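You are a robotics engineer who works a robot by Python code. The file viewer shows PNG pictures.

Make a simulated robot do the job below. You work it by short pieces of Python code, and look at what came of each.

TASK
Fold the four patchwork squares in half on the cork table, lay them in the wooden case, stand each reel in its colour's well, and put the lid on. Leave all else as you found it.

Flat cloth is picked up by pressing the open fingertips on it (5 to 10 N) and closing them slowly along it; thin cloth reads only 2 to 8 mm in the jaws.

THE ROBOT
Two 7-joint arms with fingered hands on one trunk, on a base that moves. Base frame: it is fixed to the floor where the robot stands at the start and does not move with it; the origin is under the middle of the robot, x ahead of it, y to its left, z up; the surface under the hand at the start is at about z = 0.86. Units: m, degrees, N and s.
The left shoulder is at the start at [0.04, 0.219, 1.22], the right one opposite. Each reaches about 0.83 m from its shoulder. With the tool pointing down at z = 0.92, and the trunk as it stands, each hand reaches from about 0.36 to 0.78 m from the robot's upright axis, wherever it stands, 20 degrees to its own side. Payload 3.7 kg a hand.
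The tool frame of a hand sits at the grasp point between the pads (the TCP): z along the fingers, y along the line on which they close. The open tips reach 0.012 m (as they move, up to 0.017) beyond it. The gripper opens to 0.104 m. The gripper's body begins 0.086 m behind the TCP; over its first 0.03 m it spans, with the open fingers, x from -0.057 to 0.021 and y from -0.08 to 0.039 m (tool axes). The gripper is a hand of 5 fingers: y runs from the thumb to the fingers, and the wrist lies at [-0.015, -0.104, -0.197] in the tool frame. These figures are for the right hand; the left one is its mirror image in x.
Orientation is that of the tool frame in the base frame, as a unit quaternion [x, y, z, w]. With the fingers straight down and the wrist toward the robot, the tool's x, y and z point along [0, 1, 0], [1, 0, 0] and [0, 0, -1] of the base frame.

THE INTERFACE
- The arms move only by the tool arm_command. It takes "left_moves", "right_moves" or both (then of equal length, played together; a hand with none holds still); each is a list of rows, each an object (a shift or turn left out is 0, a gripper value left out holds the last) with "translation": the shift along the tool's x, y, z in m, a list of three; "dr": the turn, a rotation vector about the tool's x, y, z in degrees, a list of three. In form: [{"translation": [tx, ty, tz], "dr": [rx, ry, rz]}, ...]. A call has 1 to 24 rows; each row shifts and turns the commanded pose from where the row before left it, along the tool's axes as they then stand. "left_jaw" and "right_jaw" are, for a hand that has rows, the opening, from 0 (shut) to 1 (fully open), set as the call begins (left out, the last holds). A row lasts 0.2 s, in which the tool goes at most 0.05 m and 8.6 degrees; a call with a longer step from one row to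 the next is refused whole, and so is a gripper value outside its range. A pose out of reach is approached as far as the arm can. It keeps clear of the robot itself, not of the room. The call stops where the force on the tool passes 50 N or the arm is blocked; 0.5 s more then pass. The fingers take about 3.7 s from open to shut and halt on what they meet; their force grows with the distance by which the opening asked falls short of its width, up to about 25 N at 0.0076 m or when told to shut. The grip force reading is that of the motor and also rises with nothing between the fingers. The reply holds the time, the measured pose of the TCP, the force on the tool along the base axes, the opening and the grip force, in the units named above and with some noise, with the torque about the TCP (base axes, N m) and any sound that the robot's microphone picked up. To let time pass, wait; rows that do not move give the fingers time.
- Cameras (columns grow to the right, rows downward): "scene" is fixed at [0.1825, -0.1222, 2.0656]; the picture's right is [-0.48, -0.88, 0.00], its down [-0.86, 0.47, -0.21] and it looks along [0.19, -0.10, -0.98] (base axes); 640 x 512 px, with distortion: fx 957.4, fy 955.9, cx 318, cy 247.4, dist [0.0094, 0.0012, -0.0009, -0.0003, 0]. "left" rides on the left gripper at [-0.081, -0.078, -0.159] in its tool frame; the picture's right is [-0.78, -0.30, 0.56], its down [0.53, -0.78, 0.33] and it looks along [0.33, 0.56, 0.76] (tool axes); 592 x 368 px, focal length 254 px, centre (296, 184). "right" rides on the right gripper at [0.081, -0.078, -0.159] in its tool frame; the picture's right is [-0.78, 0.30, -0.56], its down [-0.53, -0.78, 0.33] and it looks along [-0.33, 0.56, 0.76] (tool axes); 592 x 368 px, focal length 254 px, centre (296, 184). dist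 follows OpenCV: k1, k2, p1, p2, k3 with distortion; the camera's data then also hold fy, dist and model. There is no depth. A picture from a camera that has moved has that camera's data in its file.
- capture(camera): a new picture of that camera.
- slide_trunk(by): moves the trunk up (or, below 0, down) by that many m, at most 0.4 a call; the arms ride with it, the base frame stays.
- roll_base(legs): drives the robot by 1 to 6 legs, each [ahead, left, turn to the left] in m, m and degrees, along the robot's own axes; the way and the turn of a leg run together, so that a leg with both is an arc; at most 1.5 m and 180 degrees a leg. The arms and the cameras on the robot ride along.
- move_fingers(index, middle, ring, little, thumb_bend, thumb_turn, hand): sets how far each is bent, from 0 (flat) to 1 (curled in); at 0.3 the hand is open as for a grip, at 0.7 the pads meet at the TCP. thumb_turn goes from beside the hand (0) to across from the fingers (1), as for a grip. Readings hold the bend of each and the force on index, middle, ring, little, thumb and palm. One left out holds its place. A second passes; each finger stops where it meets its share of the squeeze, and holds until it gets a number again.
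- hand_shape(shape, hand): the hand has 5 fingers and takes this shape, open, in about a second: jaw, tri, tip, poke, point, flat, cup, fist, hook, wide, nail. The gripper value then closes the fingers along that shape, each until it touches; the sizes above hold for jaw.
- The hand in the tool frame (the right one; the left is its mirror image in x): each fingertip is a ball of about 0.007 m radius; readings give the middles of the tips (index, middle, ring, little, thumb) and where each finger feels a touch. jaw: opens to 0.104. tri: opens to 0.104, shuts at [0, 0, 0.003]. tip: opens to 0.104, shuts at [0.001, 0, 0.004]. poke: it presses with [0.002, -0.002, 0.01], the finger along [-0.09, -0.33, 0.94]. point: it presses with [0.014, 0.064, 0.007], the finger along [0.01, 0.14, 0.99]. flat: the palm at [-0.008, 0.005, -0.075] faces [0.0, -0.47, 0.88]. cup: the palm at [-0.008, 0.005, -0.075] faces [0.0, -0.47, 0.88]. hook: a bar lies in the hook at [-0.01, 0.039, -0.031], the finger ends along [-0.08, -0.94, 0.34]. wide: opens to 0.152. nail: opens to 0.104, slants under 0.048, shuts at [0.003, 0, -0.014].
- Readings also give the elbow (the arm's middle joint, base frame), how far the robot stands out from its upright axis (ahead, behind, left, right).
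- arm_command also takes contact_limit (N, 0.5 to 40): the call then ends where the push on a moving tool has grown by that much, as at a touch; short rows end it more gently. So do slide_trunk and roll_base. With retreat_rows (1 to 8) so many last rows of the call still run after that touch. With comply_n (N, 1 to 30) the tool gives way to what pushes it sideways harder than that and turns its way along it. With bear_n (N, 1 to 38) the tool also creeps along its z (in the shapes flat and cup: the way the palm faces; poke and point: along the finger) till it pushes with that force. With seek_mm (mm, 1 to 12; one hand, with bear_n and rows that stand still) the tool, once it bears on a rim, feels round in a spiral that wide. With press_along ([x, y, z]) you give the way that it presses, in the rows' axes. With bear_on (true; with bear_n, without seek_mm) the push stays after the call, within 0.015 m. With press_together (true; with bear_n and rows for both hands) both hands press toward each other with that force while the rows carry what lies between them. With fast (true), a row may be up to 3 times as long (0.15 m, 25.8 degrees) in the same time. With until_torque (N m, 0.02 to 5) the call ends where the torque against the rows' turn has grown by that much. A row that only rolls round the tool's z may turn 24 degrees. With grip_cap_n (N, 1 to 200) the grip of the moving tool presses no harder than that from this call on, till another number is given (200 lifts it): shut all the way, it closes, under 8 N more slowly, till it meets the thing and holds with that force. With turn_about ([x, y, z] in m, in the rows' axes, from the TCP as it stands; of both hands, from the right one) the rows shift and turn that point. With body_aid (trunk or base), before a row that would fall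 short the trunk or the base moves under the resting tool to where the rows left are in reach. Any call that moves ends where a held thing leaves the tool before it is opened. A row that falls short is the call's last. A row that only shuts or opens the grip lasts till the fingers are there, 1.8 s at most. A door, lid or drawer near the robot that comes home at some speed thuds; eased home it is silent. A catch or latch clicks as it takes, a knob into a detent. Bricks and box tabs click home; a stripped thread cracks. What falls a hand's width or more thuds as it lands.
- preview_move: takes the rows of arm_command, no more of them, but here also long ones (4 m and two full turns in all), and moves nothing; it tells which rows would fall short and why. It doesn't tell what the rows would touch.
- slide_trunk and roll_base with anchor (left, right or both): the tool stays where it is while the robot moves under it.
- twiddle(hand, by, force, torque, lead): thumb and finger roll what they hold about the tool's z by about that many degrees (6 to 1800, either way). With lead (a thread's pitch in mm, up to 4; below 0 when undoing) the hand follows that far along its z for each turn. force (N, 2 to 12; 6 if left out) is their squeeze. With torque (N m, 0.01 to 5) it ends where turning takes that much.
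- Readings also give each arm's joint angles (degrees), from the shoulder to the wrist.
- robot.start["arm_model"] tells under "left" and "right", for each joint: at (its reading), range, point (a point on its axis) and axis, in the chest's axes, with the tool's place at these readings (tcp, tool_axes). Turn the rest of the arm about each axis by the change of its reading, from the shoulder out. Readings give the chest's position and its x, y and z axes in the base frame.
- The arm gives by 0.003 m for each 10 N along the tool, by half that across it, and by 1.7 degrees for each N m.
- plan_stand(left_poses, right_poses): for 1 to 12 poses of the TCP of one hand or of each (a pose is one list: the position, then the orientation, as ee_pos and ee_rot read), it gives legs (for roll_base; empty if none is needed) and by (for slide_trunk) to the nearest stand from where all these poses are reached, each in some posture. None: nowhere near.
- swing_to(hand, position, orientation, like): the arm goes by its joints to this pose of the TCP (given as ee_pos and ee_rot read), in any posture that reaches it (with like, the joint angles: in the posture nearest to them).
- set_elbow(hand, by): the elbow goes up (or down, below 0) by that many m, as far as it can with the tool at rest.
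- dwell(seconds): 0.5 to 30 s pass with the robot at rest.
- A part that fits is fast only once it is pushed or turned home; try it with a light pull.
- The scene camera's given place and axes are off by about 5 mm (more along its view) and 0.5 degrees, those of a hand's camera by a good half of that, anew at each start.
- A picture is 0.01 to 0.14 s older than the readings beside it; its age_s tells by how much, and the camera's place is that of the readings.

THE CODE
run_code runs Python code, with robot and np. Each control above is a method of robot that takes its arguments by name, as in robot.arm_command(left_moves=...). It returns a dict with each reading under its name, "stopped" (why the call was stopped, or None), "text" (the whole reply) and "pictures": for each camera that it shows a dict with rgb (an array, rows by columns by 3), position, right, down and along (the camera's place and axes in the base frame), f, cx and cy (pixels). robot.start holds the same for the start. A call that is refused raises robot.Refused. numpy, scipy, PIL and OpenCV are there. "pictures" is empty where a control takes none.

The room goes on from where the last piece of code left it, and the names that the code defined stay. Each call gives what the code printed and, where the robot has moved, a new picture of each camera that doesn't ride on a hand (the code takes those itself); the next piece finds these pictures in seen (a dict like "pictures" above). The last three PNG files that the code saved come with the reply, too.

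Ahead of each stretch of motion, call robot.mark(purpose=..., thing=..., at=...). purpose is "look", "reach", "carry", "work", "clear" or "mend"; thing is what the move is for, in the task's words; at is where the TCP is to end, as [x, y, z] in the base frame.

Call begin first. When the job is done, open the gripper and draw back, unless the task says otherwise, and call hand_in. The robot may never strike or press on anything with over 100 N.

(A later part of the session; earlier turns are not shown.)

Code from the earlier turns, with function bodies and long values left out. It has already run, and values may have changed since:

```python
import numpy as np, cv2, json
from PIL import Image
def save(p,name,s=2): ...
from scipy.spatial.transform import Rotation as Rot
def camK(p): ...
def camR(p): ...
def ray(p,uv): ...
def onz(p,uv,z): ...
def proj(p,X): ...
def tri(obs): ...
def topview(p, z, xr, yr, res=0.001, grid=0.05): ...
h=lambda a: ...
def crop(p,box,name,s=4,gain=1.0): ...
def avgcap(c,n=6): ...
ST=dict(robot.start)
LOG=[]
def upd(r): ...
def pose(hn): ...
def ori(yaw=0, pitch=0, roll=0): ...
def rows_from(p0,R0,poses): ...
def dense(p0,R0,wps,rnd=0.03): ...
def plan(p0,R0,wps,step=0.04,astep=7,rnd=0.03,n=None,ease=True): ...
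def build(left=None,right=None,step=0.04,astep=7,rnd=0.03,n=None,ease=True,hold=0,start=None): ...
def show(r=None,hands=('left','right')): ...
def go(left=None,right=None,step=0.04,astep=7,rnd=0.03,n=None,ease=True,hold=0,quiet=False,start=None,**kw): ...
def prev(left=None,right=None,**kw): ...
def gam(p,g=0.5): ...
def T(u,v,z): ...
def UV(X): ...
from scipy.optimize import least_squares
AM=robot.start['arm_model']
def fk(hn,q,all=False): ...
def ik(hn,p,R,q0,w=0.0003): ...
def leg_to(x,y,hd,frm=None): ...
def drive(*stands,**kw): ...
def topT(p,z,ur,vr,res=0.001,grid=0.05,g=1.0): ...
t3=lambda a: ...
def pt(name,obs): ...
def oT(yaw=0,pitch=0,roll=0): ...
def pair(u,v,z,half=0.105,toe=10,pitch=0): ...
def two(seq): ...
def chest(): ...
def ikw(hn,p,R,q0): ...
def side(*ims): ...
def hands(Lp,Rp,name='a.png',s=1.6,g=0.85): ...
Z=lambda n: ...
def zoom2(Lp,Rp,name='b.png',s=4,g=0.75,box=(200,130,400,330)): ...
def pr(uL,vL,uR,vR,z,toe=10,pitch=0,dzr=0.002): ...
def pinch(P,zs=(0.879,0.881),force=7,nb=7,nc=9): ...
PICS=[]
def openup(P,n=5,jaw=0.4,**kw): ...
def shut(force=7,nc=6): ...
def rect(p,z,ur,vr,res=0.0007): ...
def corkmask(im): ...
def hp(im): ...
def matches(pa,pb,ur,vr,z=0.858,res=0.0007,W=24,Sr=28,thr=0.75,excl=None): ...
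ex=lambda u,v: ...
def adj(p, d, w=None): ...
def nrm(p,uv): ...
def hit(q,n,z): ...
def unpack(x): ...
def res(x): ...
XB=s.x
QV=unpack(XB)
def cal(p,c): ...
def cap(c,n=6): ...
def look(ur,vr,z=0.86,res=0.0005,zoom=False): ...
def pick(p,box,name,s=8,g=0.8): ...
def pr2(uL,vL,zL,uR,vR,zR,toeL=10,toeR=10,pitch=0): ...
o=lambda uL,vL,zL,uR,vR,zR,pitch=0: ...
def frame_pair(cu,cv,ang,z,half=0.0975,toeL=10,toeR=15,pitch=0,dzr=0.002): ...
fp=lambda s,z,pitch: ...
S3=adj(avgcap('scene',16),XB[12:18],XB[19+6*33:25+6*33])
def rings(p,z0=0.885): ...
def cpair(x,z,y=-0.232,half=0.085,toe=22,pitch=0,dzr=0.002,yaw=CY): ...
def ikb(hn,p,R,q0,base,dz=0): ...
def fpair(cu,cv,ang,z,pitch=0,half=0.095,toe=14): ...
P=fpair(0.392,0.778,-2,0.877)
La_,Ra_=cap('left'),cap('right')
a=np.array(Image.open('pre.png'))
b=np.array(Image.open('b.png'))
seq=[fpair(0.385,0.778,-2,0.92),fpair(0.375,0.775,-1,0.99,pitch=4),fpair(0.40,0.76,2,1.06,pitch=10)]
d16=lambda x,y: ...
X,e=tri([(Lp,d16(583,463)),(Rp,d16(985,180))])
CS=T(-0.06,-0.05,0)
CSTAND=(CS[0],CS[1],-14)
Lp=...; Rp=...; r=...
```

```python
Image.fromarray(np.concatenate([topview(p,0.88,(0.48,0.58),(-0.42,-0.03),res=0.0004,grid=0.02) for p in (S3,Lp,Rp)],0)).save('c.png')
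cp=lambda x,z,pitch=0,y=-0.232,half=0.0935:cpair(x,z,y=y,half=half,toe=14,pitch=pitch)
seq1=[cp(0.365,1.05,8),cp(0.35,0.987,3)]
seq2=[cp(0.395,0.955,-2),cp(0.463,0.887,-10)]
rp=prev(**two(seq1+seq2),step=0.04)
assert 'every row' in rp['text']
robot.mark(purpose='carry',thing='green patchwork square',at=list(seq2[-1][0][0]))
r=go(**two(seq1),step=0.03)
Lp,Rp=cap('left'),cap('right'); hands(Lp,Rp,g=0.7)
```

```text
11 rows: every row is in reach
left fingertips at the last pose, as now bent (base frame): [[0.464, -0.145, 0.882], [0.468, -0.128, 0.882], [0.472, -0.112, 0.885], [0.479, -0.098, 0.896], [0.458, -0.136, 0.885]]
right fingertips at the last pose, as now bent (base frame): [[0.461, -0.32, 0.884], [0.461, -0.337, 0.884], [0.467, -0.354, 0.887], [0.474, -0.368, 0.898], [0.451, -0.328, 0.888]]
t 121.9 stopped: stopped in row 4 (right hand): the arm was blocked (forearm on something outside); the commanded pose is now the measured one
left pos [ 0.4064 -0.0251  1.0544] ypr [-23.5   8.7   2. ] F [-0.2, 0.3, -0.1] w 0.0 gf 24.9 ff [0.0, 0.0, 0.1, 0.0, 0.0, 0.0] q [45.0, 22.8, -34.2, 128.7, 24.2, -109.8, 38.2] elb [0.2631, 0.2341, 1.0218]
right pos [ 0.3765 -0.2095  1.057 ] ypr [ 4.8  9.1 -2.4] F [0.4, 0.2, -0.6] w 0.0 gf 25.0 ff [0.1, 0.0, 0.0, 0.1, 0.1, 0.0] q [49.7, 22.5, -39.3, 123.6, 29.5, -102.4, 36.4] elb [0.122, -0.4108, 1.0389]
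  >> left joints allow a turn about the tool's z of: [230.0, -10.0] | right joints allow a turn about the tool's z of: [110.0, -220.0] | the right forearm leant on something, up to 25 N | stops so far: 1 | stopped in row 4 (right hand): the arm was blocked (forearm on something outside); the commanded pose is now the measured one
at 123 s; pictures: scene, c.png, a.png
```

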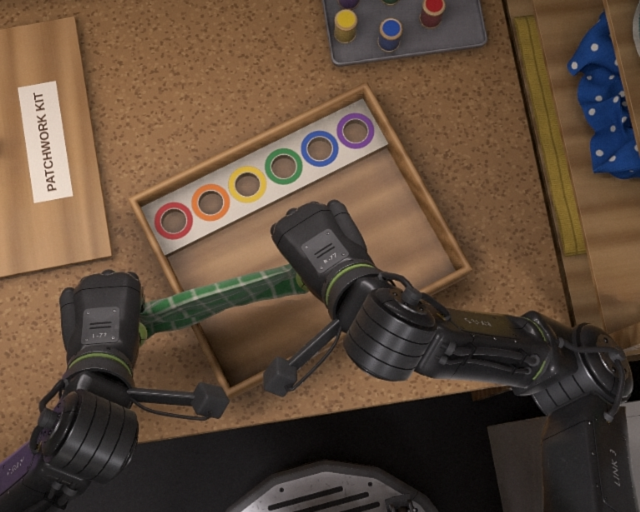

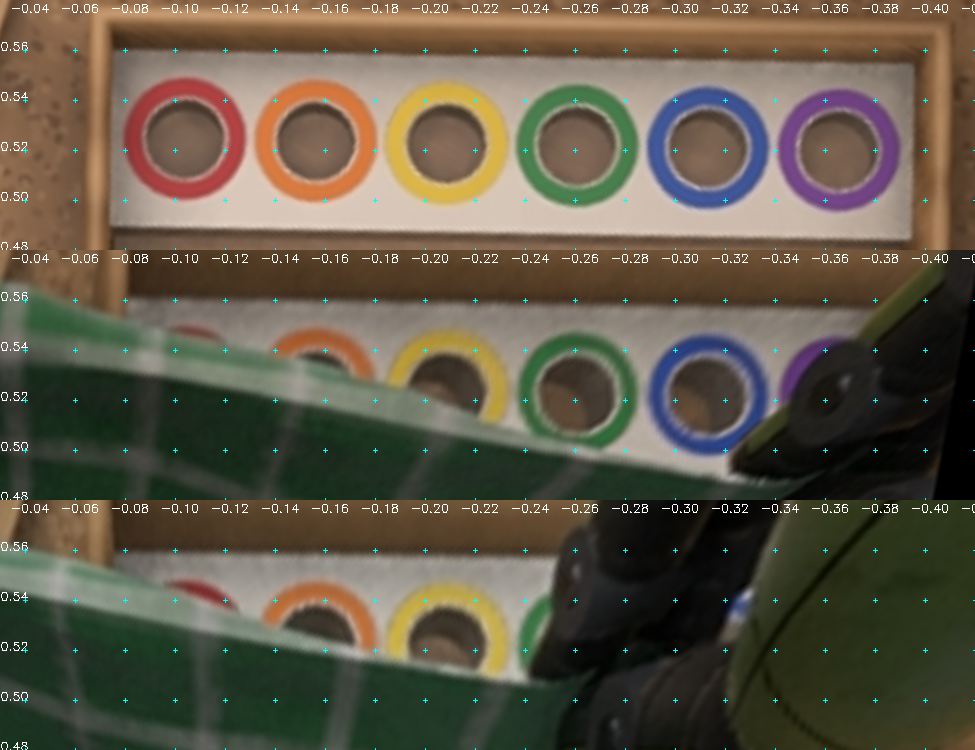

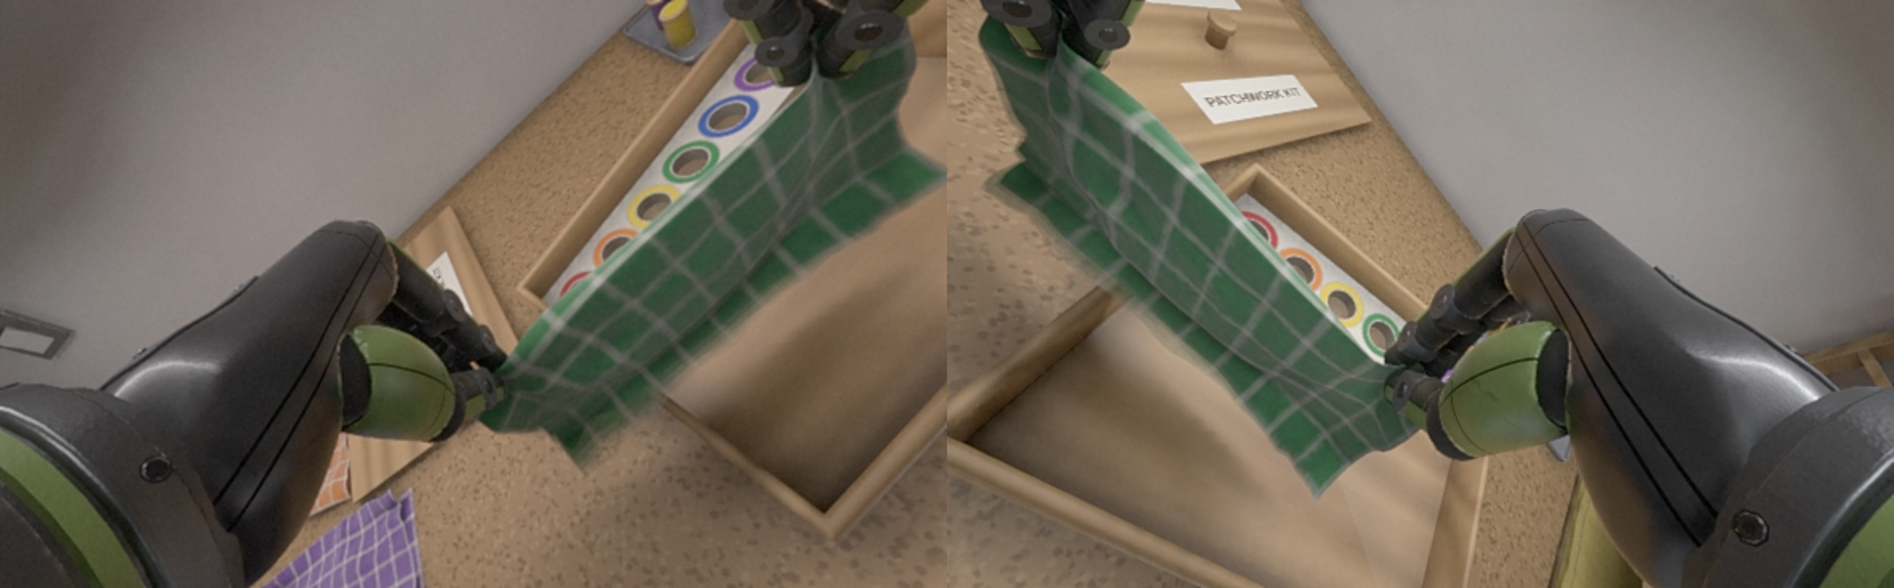

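```python
Snow=adj(avgcap('scene',8),XB[12:18],XB[19+6*33:25+6*33])
a=pick(S3,(440,0,640,512),None,s=2,g=0.6); b=pick(Snow,(440,0,640,512),None,s=2,g=0.6)
Image.fromarray(side(a,b)).save('a.png')
pick(QV[14],(300,100,592,368),'b.png',s=4,g=0.6)
print(rp.keys())
print(len(LOG))
for uv in [(578,345),(580,368),(640,322),(640,345),(563,300),(520,100),(500,0)]: print(uv,UV(onz(S3,uv,0.858)))
```

```text
dict_keys(['stopped', 'text', 'every row is in reach', 'left fingertips at the last pose, as now bent (base frame)', 'right fingertips at the last pose, as now bent (base frame)', 'pictures'])
49
(578, 345) [ 0.2958 -0.4037  0.858 ]
(580, 368) [ 0.267  -0.4001  0.858 ]
(640, 322) [ 0.3123 -0.4876  0.858 ]
(640, 345) [ 0.2837 -0.481   0.858 ]
(563, 300) [ 0.355  -0.3969  0.858 ]
(520, 100) [ 0.6282 -0.3962  0.858 ]
(500, 0) [ 0.774  -0.3977  0.858 ]
at 123 s; pictures: a.png, b.png
```

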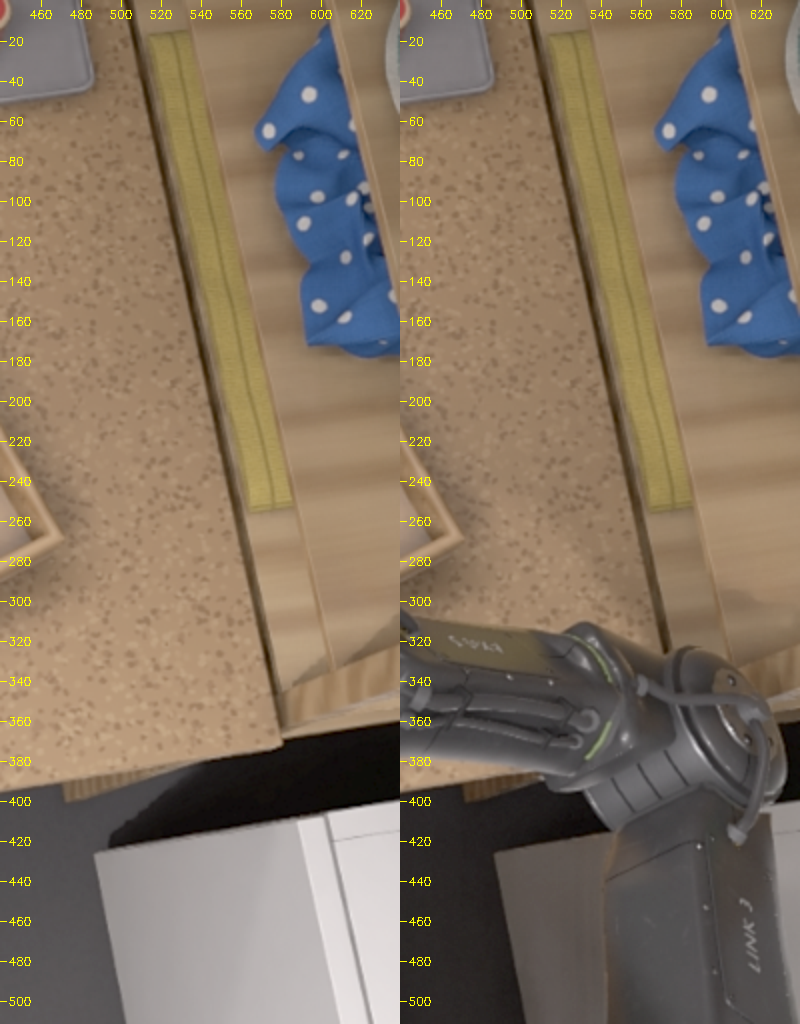

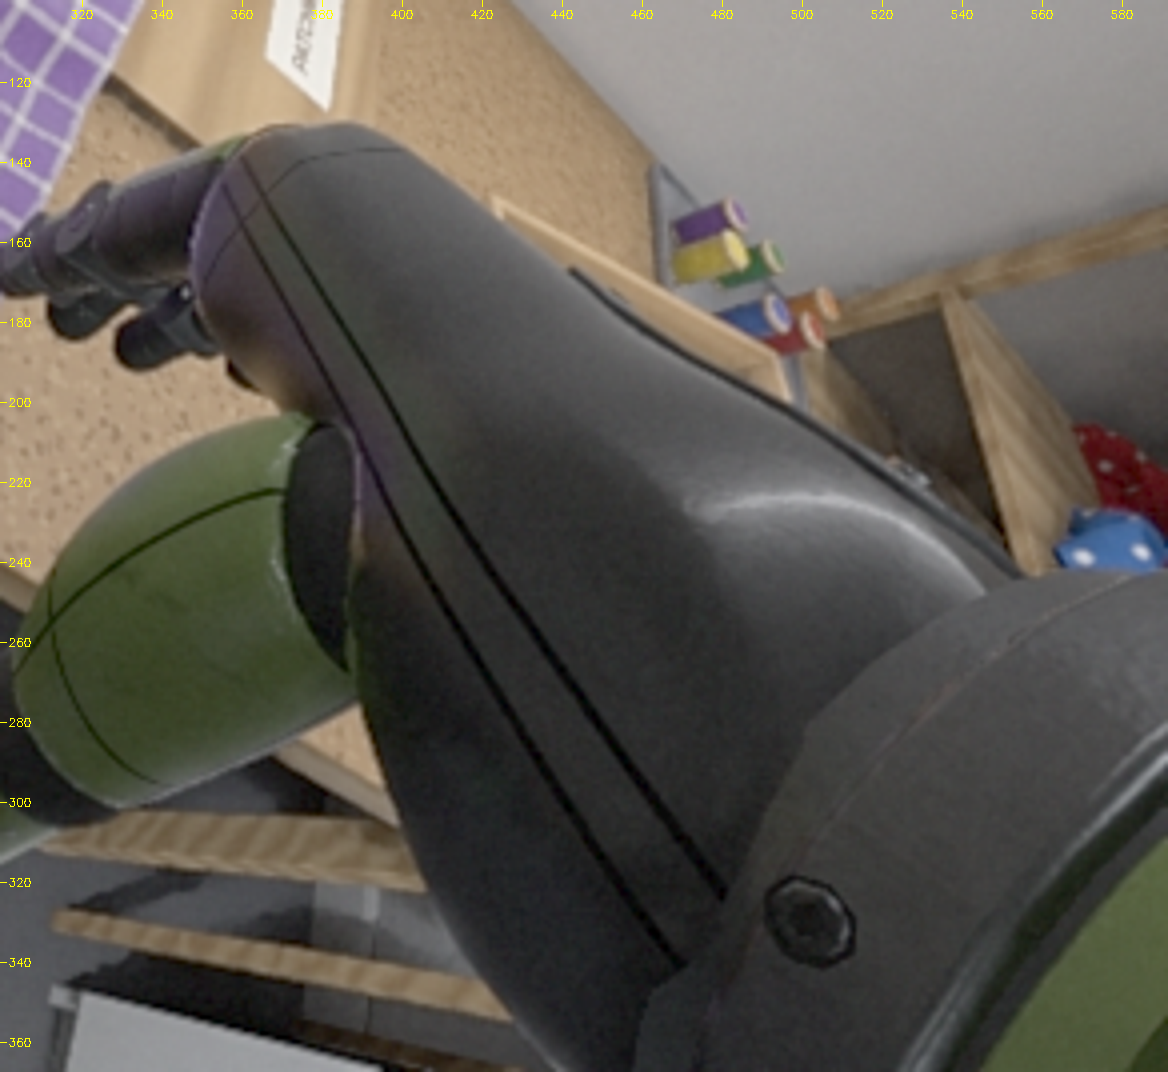

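```python
D=[]
for l in LOG[3:]:
    for hn in('left','right'):
        q=np.array(l[hn+'_joint angles'],float)
        if q[2]<0 and q[2]>-90 and not any(np.abs(q-d[1]).max()<2 for d in D if d[0]==hn): D.append((hn,q))
def nullv(hn,q):
    J=np.zeros((6,7)); p0,R0=fk(hn,q)
    for i in range(7):
        d=np.zeros(7); d[i]=0.1; p,R=fk(hn,q+d); J[:,i]=np.r_[(p-p0),(R*R0.inv()).as_rotvec()]/0.1
    n=np.linalg.svd(J)[2][-1]; return n*np.sign(n[1])
def swivel(hn,q):
    p,R,pts=fk(hn,q,True); s=pts[1]; w=pts[5]; e=pts[3]; a=(w-s)/np.linalg.norm(w-s)
    dn=np.array([0,0,-1.]); dn-=a*(dn@a); dn/=np.linalg.norm(dn); out=np.cross(a,dn); out*=np.sign(out[1])*(1 if hn=='left' else -1)
    return np.degrees(np.arctan2((e-s)@out,(e-s)@dn))
for hn,q in D:
    p,R,pts=fk(hn,q,True); sg=1 if hn=='left' else -1
    print(hn[0],np.round(q),'tcp',np.round(p*[1,sg,1],2),'elbow',np.round(pts[3]*[1,sg,1],2),'swivel',round(swivel(hn,q)))
```

```text
l [ 46.  13. -30.  90.  20. -89.  22.] tcp [ 0.59  0.11 -0.25] elbow [ 0.28  0.28 -0.2 ] swivel 30
r [ 51.  18. -40.  90.  28. -86.  29.] tcp [ 0.59  0.1  -0.25] elbow [ 0.28  0.3  -0.18] swivel 41
l [ 42.  12. -37.  81.  18. -75.  25.] tcp [ 0.6   0.09 -0.34] elbow [ 0.26  0.27 -0.22] swivel 33
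r [ 44.  19. -41.  81.  25. -72.  26.] tcp [ 0.6   0.12 -0.34] elbow [ 0.26  0.31 -0.21] swivel 42
l [ 42.  12. -37.  79.  18. -73.  24.] tcp [ 0.6   0.09 -0.35] elbow [ 0.26  0.27 -0.22] swivel 33
l [ 32.  19. -37. 113.  10. -87.  33.] tcp [ 0.51  0.09 -0.28] elbow [ 0.21  0.31 -0.25] swivel 34
r [ 34.  27. -40. 115.  16. -83.  37.] tcp [ 0.51  0.11 -0.28] elbow [ 0.21  0.35 -0.23] swivel 42
l [  4.  29. -46. 130. -22. -69.  46.] tcp [ 0.41  0.1  -0.33] elbow [ 0.08  0.36 -0.28] swivel 32
r [  8.  35. -48. 132. -20. -69.  51.] tcp [ 0.41  0.11 -0.33] elbow [ 0.09  0.39 -0.26] swivel 41
l [  32.   18.  -34.  127.   14. -104.   33.] tcp [ 0.45  0.1  -0.24] elbow [ 0.21  0.31 -0.25] swivel 31
r [  34.   26.  -36.  128.   21. -100.   38.] tcp [ 0.45  0.11 -0.24] elbow [ 0.21  0.35 -0.23] swivel 39
l [ 55.   9. -40.  69.  24. -75.  24.] tcp [ 0.64  0.07 -0.28] elbow [ 0.3   0.26 -0.17] swivel 37
r [ 52.  15. -36.  73.  27. -76.  19.] tcp [ 0.64  0.13 -0.28] elbow [ 0.29  0.29 -0.17] swivel 37
l [ 53.   6. -41.  59.  22. -65.  22.] tcp [ 0.66  0.07 -0.34] elbow [ 0.3   0.24 -0.18] swivel 36
r [ 50.  13. -36.  64.  26. -66.  16.] tcp [ 0.66  0.13 -0.34] elbow [ 0.29  0.28 -0.18] swivel 37
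l [ 53.   6. -41.  57.  22. -63.  22.] tcp [ 0.66  0.07 -0.35] elbow [ 0.3   0.24 -0.18] swivel 36
l [ 41.  24. -34. 103.  27. -88.  28.] tcp [ 0.54  0.14 -0.27] elbow [ 0.24  0.34 -0.21] swivel 39
r [ 43.  14. -38. 100.  19. -92.  32.] tcp [ 0.54  0.06 -0.27] elbow [ 0.26  0.28 -0.22] swivel 35
l [ 55.  12. -36.  55.  30. -69.  12.] tcp [ 0.66  0.15 -0.33] elbow [ 0.31  0.27 -0.16] swivel 36
r [ 60.   0. -37.  45.  24. -67.  17.] tcp [ 0.67  0.06 -0.33] elbow [ 0.32  0.2  -0.14] swivel 32
r [ 61.  -1. -37.  42.  24. -66.  16.] tcp [ 0.67  0.06 -0.33] elbow [ 0.32  0.2  -0.14] swivel 32
l [ 55.  16. -36.  78.  29. -82.  21.] tcp [ 0.63  0.13 -0.24] elbow [ 0.3   0.3  -0.16] swivel 38
r [ 56.  10. -37.  76.  24. -83.  24.] tcp [ 0.63  0.08 -0.24] elbow [ 0.31  0.26 -0.16] swivel 35
l [  28.   22.  -46.  132.   13. -104.   45.] tcp [ 0.39  0.07 -0.29] elbow [ 0.19  0.33 -0.26] swivel 37
r [ 24.  34. -38. 136.  22. -98.  43.] tcp [ 0.39  0.13 -0.28] elbow [ 0.16  0.38 -0.24] swivel 44
l [ 22.  25. -49. 127.   9. -93.  47.] tcp [ 0.39  0.07 -0.34] elbow [ 0.16  0.34 -0.27] swivel 38
r [ 18.  36. -42. 131.  15. -88.  44.] tcp [ 0.38  0.13 -0.34] elbow [ 0.13  0.39 -0.25] swivel 45
l [  28.   21.  -46.  136.   13. -110.   46.] tcp [ 0.37  0.07 -0.27] elbow [ 0.19  0.32 -0.26] swivel 36
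r [  25.   33.  -38.  141.   22. -104.   45.] tcp [ 0.36  0.13 -0.27] elbow [ 0.17  0.38 -0.24] swivel 43
r [ 16.  36. -41. 134.  14. -89.  45.] tcp [ 0.37  0.13 -0.34] elbow [ 0.12  0.39 -0.25] swivel 45
r [ 14.  36. -42. 133.  12. -87.  45.] tcp [ 0.37  0.13 -0.35] elbow [ 0.12  0.39 -0.25] swivel 45
l [ 35.  18. -39. 103.  24. -93.  34.] tcp [ 0.48  0.09 -0.33] elbow [ 0.23  0.31 -0.24] swivel 36
r [ 36.  23. -38. 103.  28. -92.  32.] tcp [ 0.49  0.11 -0.33] elbow [ 0.23  0.33 -0.23] swivel 40
l [ 42.  18. -38. 108.  22. -95.  34.] tcp [ 0.51  0.08 -0.26] elbow [ 0.25  0.31 -0.22] swivel 37
r [ 41.  24. -36. 109.  26. -94.  32.] tcp [ 0.52  0.12 -0.25] elbow [ 0.24  0.33 -0.21] swivel 40
l [ 57.   3. -39.  49.  22. -61.  18.] tcp [ 0.68  0.08 -0.34] elbow [ 0.31  0.23 -0.16] swivel 34
r [ 56.  10. -37.  54.  31. -62.   8.] tcp [ 0.68  0.12 -0.32] elbow [ 0.31  0.26 -0.16] swivel 36
l [ 57.   2. -39.  46.  22. -59.  18.] tcp [ 0.69  0.08 -0.35] elbow [ 0.31  0.22 -0.16] swivel 34
r [ 56.   9. -37.  51.  31. -61.   7.] tcp [ 0.68  0.12 -0.33] elbow [ 0.31  0.26 -0.16] swivel 36
l [ 40.  26. -30.  99.  30. -86.  22.] tcp [ 0.56  0.18 -0.27] elbow [ 0.24  0.35 -0.21] swivel 39
r [ 47.   8. -42.  90.  20. -88.  29.] tcp [ 0.56  0.02 -0.27] elbow [ 0.28  0.25 -0.2 ] swivel 35
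l [ 39.  31. -27. 105.  34. -88.  23.] tcp [ 0.54  0.2  -0.25] elbow [ 0.23  0.38 -0.2 ] swivel 41
r [ 49.   5. -43.  91.  19. -91.  32.] tcp [ 0.55 -0.01 -0.25] elbow [ 0.29  0.23 -0.2 ] swivel 35
l [ 61.  11. -34.  44.  39. -67.  -6.] tcp [ 0.67  0.17 -0.33] elbow [ 0.32  0.27 -0.14] swivel 35
r [ 57.  -1. -39.  52.  20. -73.  28.] tcp [ 0.64  0.02 -0.33] elbow [ 0.31  0.2  -0.16] swivel 32
l [ 62.  10. -34.  41.  39. -67.  -7.] tcp [ 0.68  0.17 -0.33] elbow [ 0.32  0.27 -0.13] swivel 35
r [ 59.  -0. -43.  50.  25. -72.  28.] tcp [ 0.65  0.02 -0.33] elbow [ 0.32  0.2  -0.15] swivel 37
l [ 51.  23. -31.  84.  34. -83.  15.] tcp [ 0.61  0.18 -0.24] elbow [ 0.28  0.33 -0.17] swivel 37
r [ 57.   7. -43.  79.  24. -86.  30.] tcp [ 0.6   0.02 -0.24] elbow [ 0.31  0.24 -0.16] swivel 38
l [ 25.  34. -28. 123.  31. -89.  28.] tcp [ 0.45  0.17 -0.29] elbow [ 0.17  0.39 -0.23] swivel 43
r [ 40.  17. -52. 116.  18. -98.  47.] tcp [ 0.44  0.02 -0.29] elbow [ 0.24  0.3  -0.23] swivel 42
l [ 22.  34. -30. 116.  28. -79.  24.] tcp [ 0.46  0.17 -0.34] elbow [ 0.15  0.39 -0.24] swivel 44
r [ 35.  18. -55. 110.  13. -89.  48.] tcp [ 0.46  0.02 -0.34] elbow [ 0.23  0.3  -0.24] swivel 42
l [  42.   30.  -28.  130.   31. -105.   33.] tcp [ 0.46  0.15 -0.16] elbow [ 0.24  0.37 -0.2 ] swivel 39
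r [  52.   16.  -44.  122.   24. -106.   41.] tcp [ 0.47  0.04 -0.16] elbow [ 0.29  0.29 -0.18] swivel 43
l [  45.   23.  -34.  129.   24. -110.   38.] tcp [ 0.46  0.11 -0.16] elbow [ 0.26  0.33 -0.2 ] swivel 39
r [  50.   22.  -39.  124.   30. -102.   36.] tcp [ 0.47  0.07 -0.16] elbow [ 0.28  0.33 -0.18] swivel 43
at 123 s; pictures: none, as the robot has not moved
```

```python
def ik_sw(hn,p,R,sw,q0=(40,18,-38,100,22,-88,30)):
    rg=np.array(AM[hn]['range'])
    def f(q):
        a,b=fk(hn,q); return np.r_[(a-p)*10,(b.inv()*R).as_rotvec(),0.002*(swivel(hn,q)-sw)]
    s=least_squares(f,np.array(q0,float),bounds=(rg[:,0]+3,rg[:,1]-3),x_scale=30,max_nfev=25,ftol=1e-5,xtol=1e-5)
    a,b,pts=fk(hn,s.x,True); return s.x,np.linalg.norm(a-p)+0.2*(b.inv()*R).magnitude(),pts
def shelf_d(X):
    u,v,_=UV(X); return np.hypot(max(0.265-u,0),max(v+0.40,0))
def evalpose(hn,p,R,base,sw=44,dz=0):
    C=Rot.from_euler('z',base[2],degrees=True); c=np.array([base[0],base[1],1.22+dz])
    q,e,pts=ik_sw(hn,C.inv().apply(np.array(p)-c),C.inv()*R,sw); W=C.apply(pts)+c
    d=min(shelf_d(a+(b-a)*t) for a,b in((W[1],W[3]),(W[3],W[5]),(W[5],np.array(p))) for t in np.linspace(0,1,9))
    return q,e,d,W[3]
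print('now',evalpose('right',*pose('right'),ST['robot x, y, heading'],43)[2])
PS=[cp(0.36,1.05,5),cp(0.35,0.885,-12),cp(0.465,0.887,-10),cp(0.47,1.05,0)]
for u in(-0.10,-0.15):
  for v in(-0.05,0.03,0.10):
    for hd in(-8,-18,-28):
        b=T(u,v,0); base=(b[0],b[1],hd)
        Rr=[evalpose('right',*P[1],base) for P in PS]; Ll=[evalpose('left',*P[0],base,38) for P in PS]
        print(u,v,hd,'clear',np.round([x[2] for x in Rr],3),'errR',round(max(x[1] for x in Rr),4),'errL',round(max(x[1] for x in Ll),4),'min elbow',round(min(x[0][3] for x in Rr+Ll)),'L j2',round(min(x[0][1] for x in Ll)))
```

```text
now 0.057386315774896106
-0.1 -0.05 -8 clear [0.036 0.056 0.07  0.04 ] errR 0.0 errL 0.0 min elbow 59 L j2 -4
-0.1 -0.05 -18 clear [0.046 0.066 0.096 0.061] errR 0.0 errL 0.0022 min elbow 49 L j2 8
-0.1 -0.05 -28 clear [0.059 0.077 0.149 0.094] errR 0.0 errL 0.003 min elbow 18 L j2 19
-0.1 0.03 -8 clear [0.071 0.093 0.114 0.081] errR 0.0 errL 0.0 min elbow 47 L j2 -16
-0.1 0.03 -18 clear [0.077 0.098 0.134 0.1  ] errR 0.0 errL 0.0024 min elbow 51 L j2 -3
-0.1 0.03 -28 clear [0.088 0.107 0.176 0.127] errR 0.0 errL 0.0033 min elbow 23 L j2 9
-0.1 0.1 -8 clear [0.103 0.126 0.156 0.125] errR 0.0 errL 0.0187 min elbow 39 L j2 -20
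-0.1 0.1 -18 clear [0.105 0.128 0.172 0.139] errR 0.0 errL 0.0009 min elbow 47 L j2 -15
-0.1 0.1 -28 clear [0.112 0.135 0.191 0.162] errR 0.0007 errL 0.0033 min elbow 8 L j2 -1
-0.15 -0.05 -8 clear [0.055 0.074 0.114 0.077] errR 0.0 errL 0.0 min elbow 31 L j2 -13
-0.15 -0.05 -18 clear [0.065 0.084 0.169 0.106] errR 0.0084 errL 0.0 min elbow 8 L j2 3
-0.15 -0.05 -28 clear [0.08  0.099 0.172 0.164] errR 0.0472 errL 0.0016 min elbow 8 L j2 16
-0.15 0.03 -8 clear [0.086 0.106 0.151 0.116] errR 0.0 errL 0.0183 min elbow 25 L j2 -20
-0.15 0.03 -18 clear [0.093 0.113 0.192 0.139] errR 0.0062 errL 0.0 min elbow 8 L j2 -8
-0.15 0.03 -28 clear [0.102 0.126 0.197 0.182] errR 0.0439 errL 0.0018 min elbow 8 L j2 6
-0.15 0.1 -8 clear [0.112 0.135 0.19  0.153] errR 0.0 errL 0.0573 min elbow 32 L j2 -20
-0.15 0.1 -18 clear [0.116 0.139 0.195 0.174] errR 0.0125 errL 0.0071 min elbow 8 L j2 -20
-0.15 0.1 -28 clear [0.123 0.15  0.204 0.184] errR 0.0492 errL 0.0 min elbow 8 L j2 -6
at 123 s; pictures: none, as the robot has not moved
```

```python
CS=T(-0.10,0.095,0); CSTAND=(CS[0],CS[1],-20)
robot.mark(purpose='mend',thing='green patchwork square',at=list(cp(0.375,1.04)[0][0]))
r=drive(CSTAND)
def rclear():
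    c,C=chest(); p,R,pts=fk('right',ST['right_joint angles'],True); W=C.apply(pts)+c; p=C.apply(p)+c
    d=min(shelf_d(a+(b-a)*t) for a,b in((W[1],W[3]),(W[3],W[5]),(W[5],p)) for t in np.linspace(0,1,17))
    print('shelf clearance (axis)',round(d,3),'swivel',round(swivel('right',np.array(ST['right_joint angles']))),'elbow uv',UV(W[3])); return d
rclear()
seq1=[cp(0.37,1.05,6),cp(0.352,0.987,2)]
rp=prev(**two(seq1+seq2),step=0.04)
```

```text
legs [[-0.035  0.141 -6.2  ]] base [-0.0621, 0.1194, -20.2] uv [-0.0986  0.0917  0.    ]
t 125.0 stopped: None
left pos [0.4111 0.0707 1.0544] ypr [-29.8   8.7   2. ] F [0.1, 0.2, -0.1] w 0.0 gf 25.4 ff [0.0, 0.0, 0.0, 0.1, 0.0, 0.0] q [45.0, 22.9, -34.1, 128.9, 24.2, -109.9, 38.2] elb [0.297, 0.3449, 1.0221]
right pos [ 0.3611 -0.1098  1.0572] ypr [-1.4  9.3 -2.2] F [0.0, 0.2, -0.5] w 0.0 gf 25.0 ff [0.0, 0.1, 0.1, 0.1, 0.0, 0.0] q [49.5, 22.6, -39.1, 123.8, 29.5, -102.1, 36.4] elb [0.0851, -0.282, 1.039]
  >> the right forearm leant on something, up to 9 N | stops so far: 1
shelf clearance (axis) 0.189 swivel 43 elbow uv [ 0.1756 -0.2334  1.0396]
12 rows: every row is in reach
left fingertips at the last pose, as now bent (base frame): [[0.464, -0.145, 0.882], [0.468, -0.128, 0.882], [0.472, -0.111, 0.885], [0.48, -0.098, 0.896], [0.458, -0.136, 0.884]]
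right fingertips at the last pose, as now bent (base frame): [[0.461, -0.32, 0.885], [0.462, -0.336, 0.884], [0.467, -0.354, 0.887], [0.475, -0.368, 0.898], [0.451, -0.328, 0.888]]
at 125 s; pictures: scene
```

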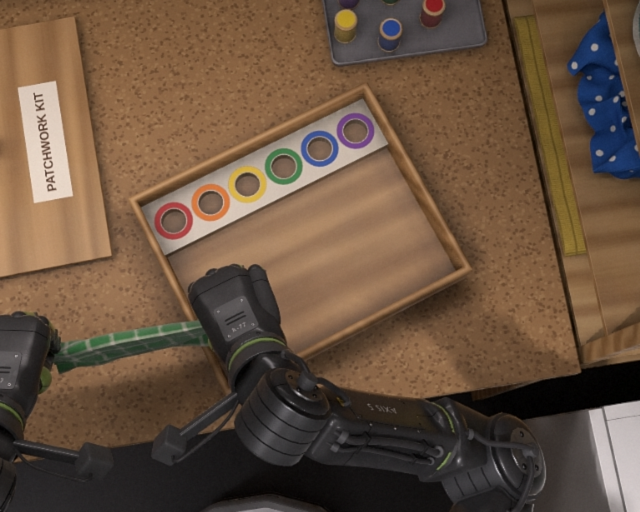

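```python
robot.mark(purpose='carry',thing='green patchwork square',at=list(seq2[-1][0][0]))
r=go(**two(seq1),step=0.03); rclear()
Lp,Rp=cap('left'),cap('right'); hands(Lp,Rp,g=0.7)
```

```text
t 128.5 stopped: None
left pos [ 0.3539 -0.1389  0.9866] ypr [-15.    2.    0.5] F [-0.2, -0.1, -0.3] w 0.0 gf 25.0 ff [0.0, 0.0, 0.0, 0.0, 0.1, 0.0] q [76.6, -1.0, -83.0, 91.3, 37.2, -99.5, 89.5] elb [0.3319, 0.1852, 1.149]
right pos [ 0.3508 -0.3263  0.9881] ypr [13.1  1.9 -0.5] F [0.1, 0.3, -0.5] w 0.0 gf 25.9 ff [0.0, 0.0, 0.1, 0.0, 0.0, 0.1] q [40.1, 44.4, -20.9, 97.2, 62.0, -79.9, -9.5] elb [-0.0199, -0.3569, 1.055]
  >> left joints allow a turn about the tool's z of: [160.0, -60.0] | right joints allow a turn about the tool's z of: [80.0, -150.0] | stops so far: 1
shelf clearance (axis) 0.107 swivel 47 elbow uv [ 0.1023 -0.3428  1.0546]
at 129 s; pictures: scene, a.png
```

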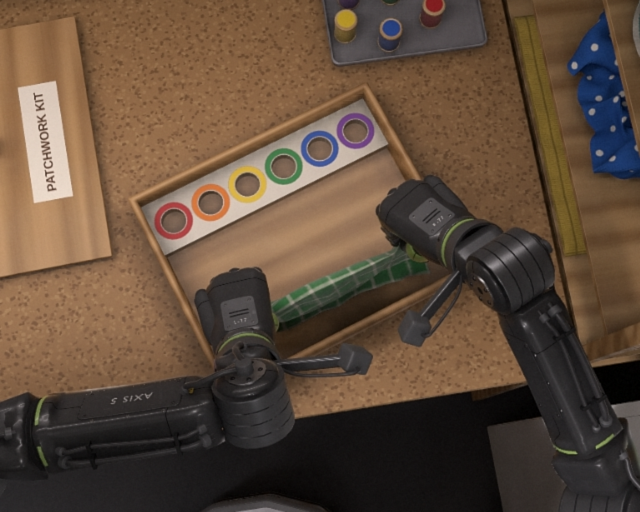

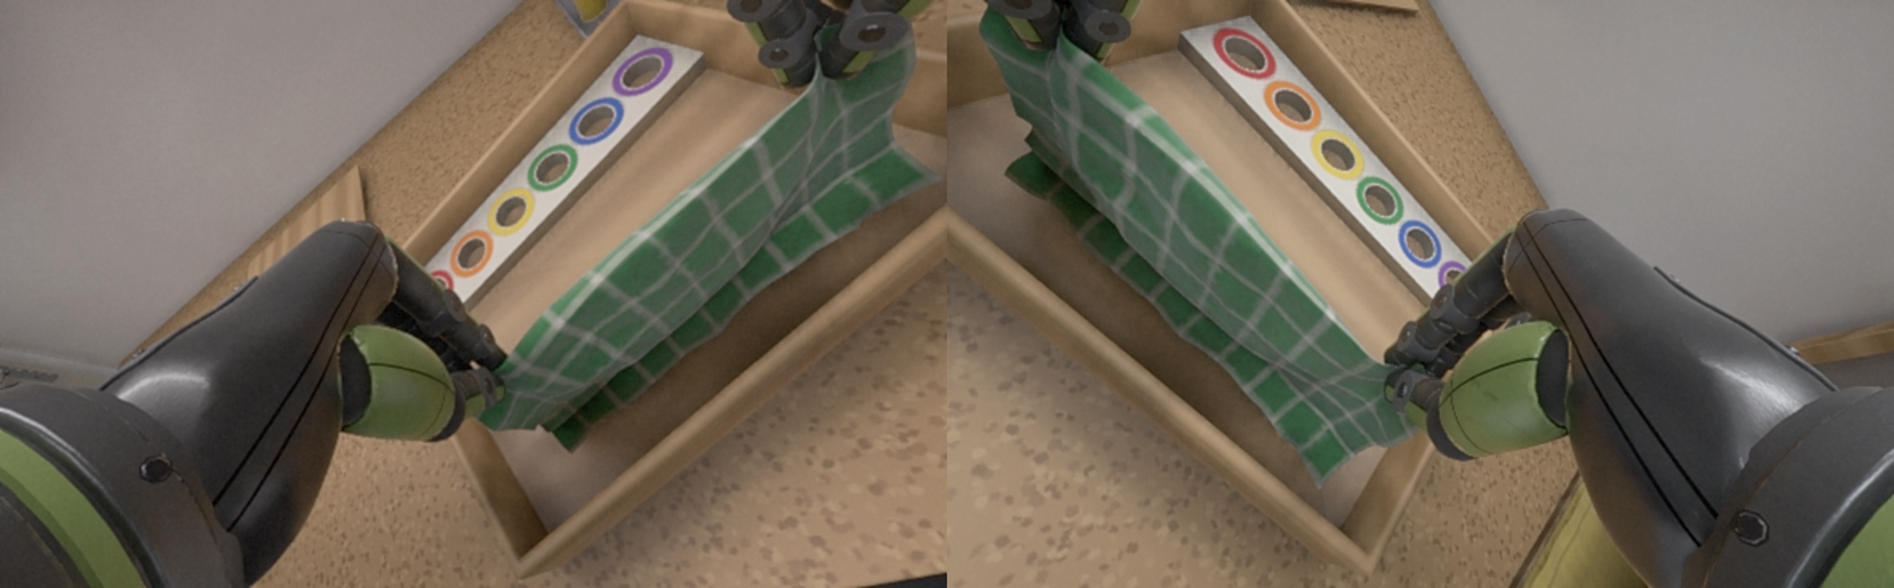

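```python
def lookc(z=0.87,xr=(0.28,0.52),yr=(-0.42,-0.04),zoom=False):
    Lp,Rp=cap('left'),cap('right'); hands(Lp,Rp,g=0.7); PICS.append((Lp,Rp,dict(ST)))
    if zoom: zoom2(Lp,Rp,g=0.65)
    Image.fromarray(side(*[topview(gam(p,0.75),z,xr,yr,res=0.0005,grid=0.05) for p in (Lp,Rp)])).save('c.png')
    return Lp,Rp
r=go(**two(seq2),step=0.014); rclear()
lookc(zoom=True);
```

```text
t 131.5 stopped: None
left pos [ 0.4645 -0.1382  0.8874] ypr [-15.1  -9.5  -2.3] F [0.5, 0.0, 0.0] w 0.0 gf 24.7 ff [0.1, 0.0, 0.0, 0.0, 0.0, 0.1] q [70.1, -1.2, -79.5, 58.9, 42.9, -75.1, 67.8] elb [0.3221, 0.1881, 1.1161]
right pos [ 0.4617 -0.3252  0.8898] ypr [13.1 -9.5  2.3] F [0.0, 0.2, -0.6] w 0.0 gf 25.2 ff [0.1, 0.0, 0.0, 0.0, 0.0, 0.1] q [58.7, 22.0, -34.1, 49.0, 53.6, -73.4, -24.8] elb [0.111, -0.2899, 1.0791]
  >> left joints allow a turn about the tool's z of: [80.0, -40.0] | right joints allow a turn about the tool's z of: [100.0, -20.0] | stops so far: 1
shelf clearance (axis) 0.171 swivel 41 elbow uv [ 0.2041 -0.2345  1.0786]
at 131 s; pictures: scene, a.png, b.png, c.png
```

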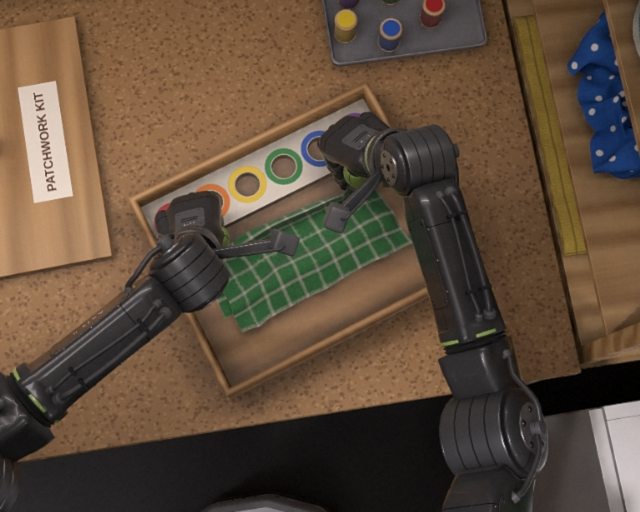

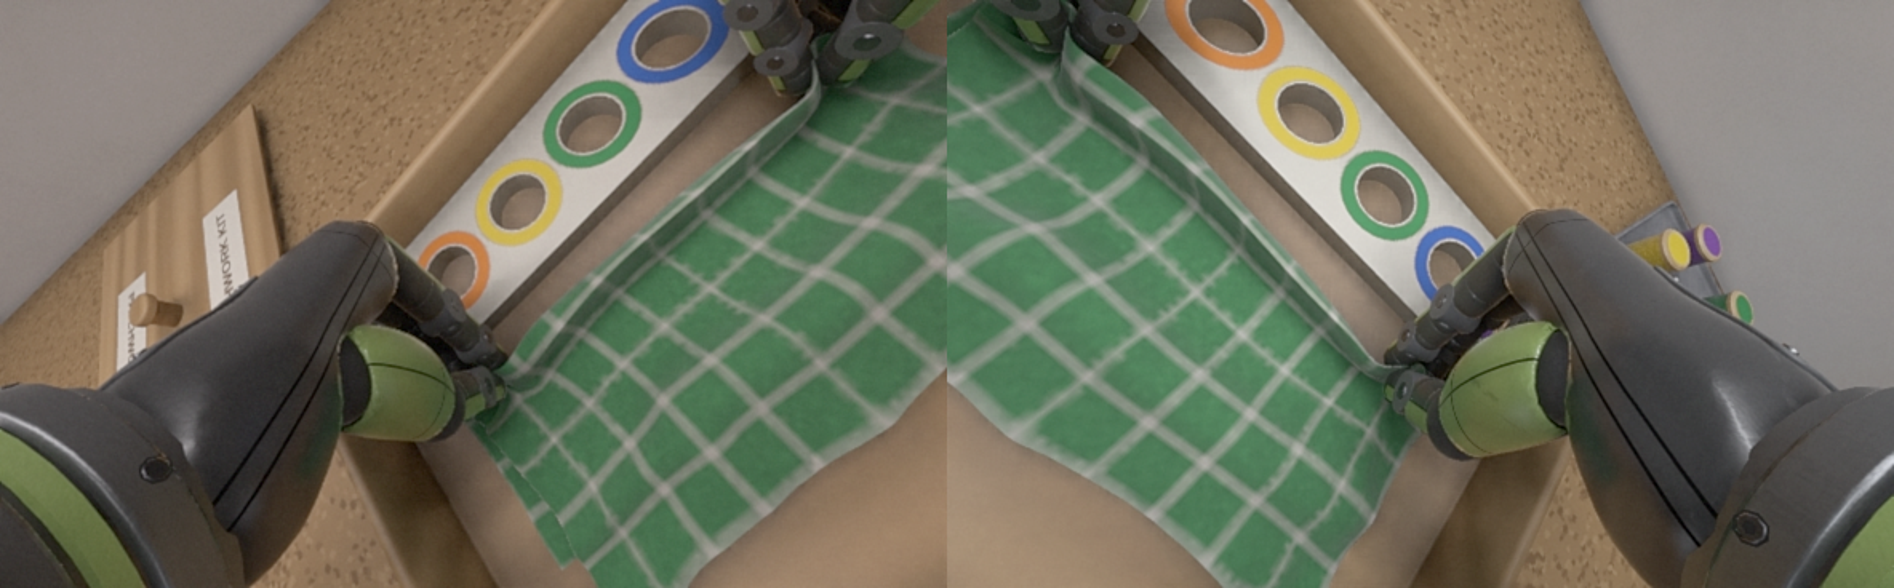

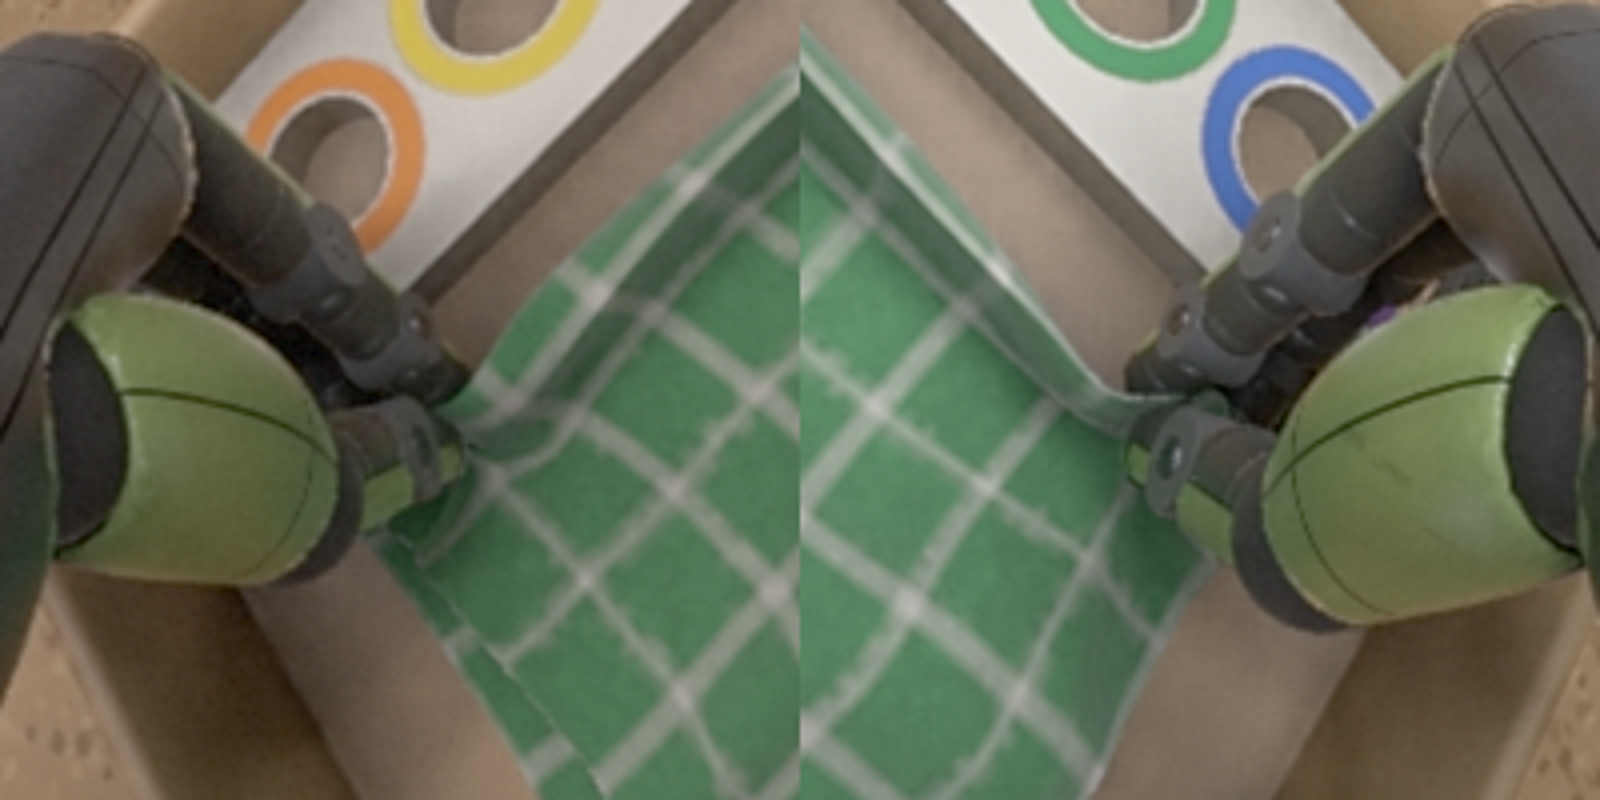

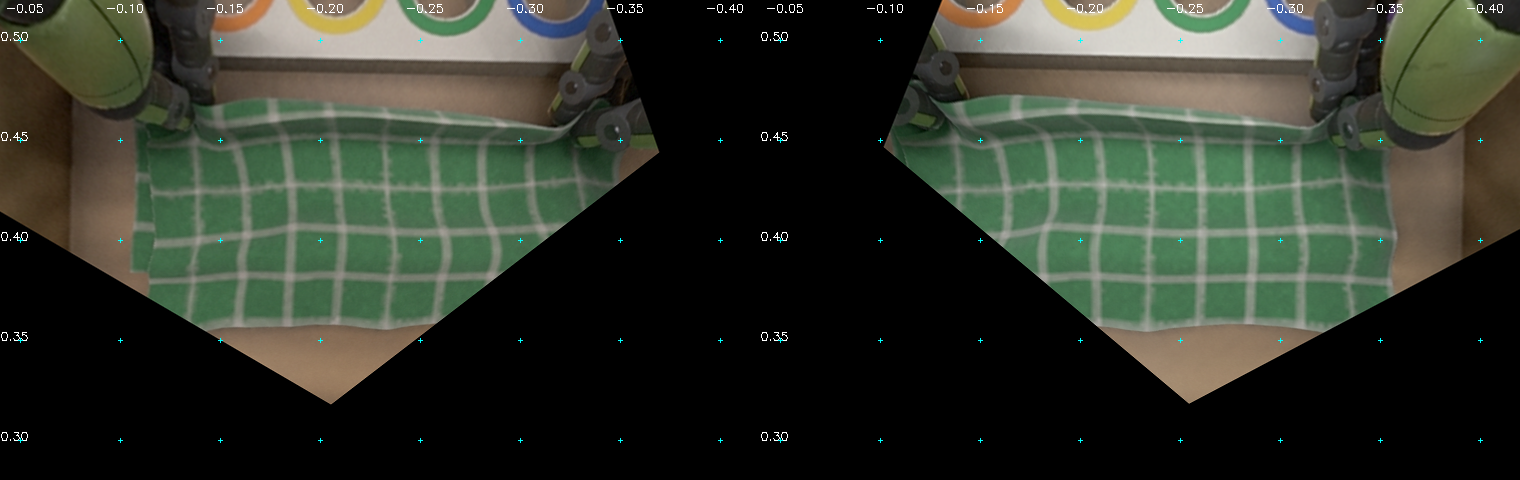

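```python
robot.mark(purpose='clear',thing='green patchwork square',at=list(cp(0.43,0.99)[0][0]))
r=go(**two([cp(0.461,0.893,-8)]),n=3,left_jaw=0.18,right_jaw=0.18)
r=go(**two([cp(0.462,0.93,-4),cp(0.44,0.985,0,y=-0.22)]),step=0.025,left_jaw=0.3,right_jaw=0.3); rclear()
lookc(zoom=True);
```

```text
t 132.5 stopped: None
left pos [ 0.4623 -0.1385  0.8924] ypr [-15.1  -8.   -1.8] F [-0.5, 0.4, -0.3] w 0.02 gf 0.0 ff [0.0, 0.4, 0.1, 0.0, 0.0, 0.0] q [71.0, -0.6, -81.3, 61.1, 42.6, -75.3, 70.1] elb [0.3251, 0.1901, 1.1199]
right pos [ 0.4596 -0.3258  0.8952] ypr [13.  -8.   2.1] F [-0.5, 0.3, 0.5] w 0.0192 gf 0.1 ff [0.0, 1.3, 0.0, 0.1, 0.0, 0.0] q [57.5, 23.2, -33.4, 51.9, 54.0, -73.2, -24.2] elb [0.104, -0.2942, 1.076]
  >> left joints allow a turn about the tool's z of: [80.0, -40.0] | right joints allow a turn about the tool's z of: [110.0, -20.0] | stops so far: 1
t 134.1 stopped: None
left pos [ 0.4427 -0.1256  0.9849] ypr [-15.  -0.   0.] F [0.2, 0.5, -0.3] w 0.0316 gf 0.1 ff [0.0, 0.1, 0.0, 0.1, 0.0, 0.0] q [78.1, 4.1, -80.6, 80.0, 40.3, -88.5, 77.8] elb [0.3441, 0.2111, 1.157]
right pos [ 0.4375 -0.3143  0.9867] ypr [13.   0.1  0.2] F [0.1, 0.2, -0.5] w 0.0309 gf 0.0 ff [0.0, 0.0, 0.1, 0.1, 0.1, 0.0] q [54.1, 31.3, -28.4, 76.3, 56.0, -79.7, -14.0] elb [0.067, -0.3239, 1.0721]
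  >> left joints allow a turn about the tool's z of: [120.0, -60.0] | right joints allow a turn about the tool's z of: [140.0, -50.0] | stops so far: 1
shelf clearance (axis) 0.136 swivel 41 elbow uv [ 0.174  -0.2827  1.0716]
at 134 s; pictures: scene, a.png, b.png, c.png
```

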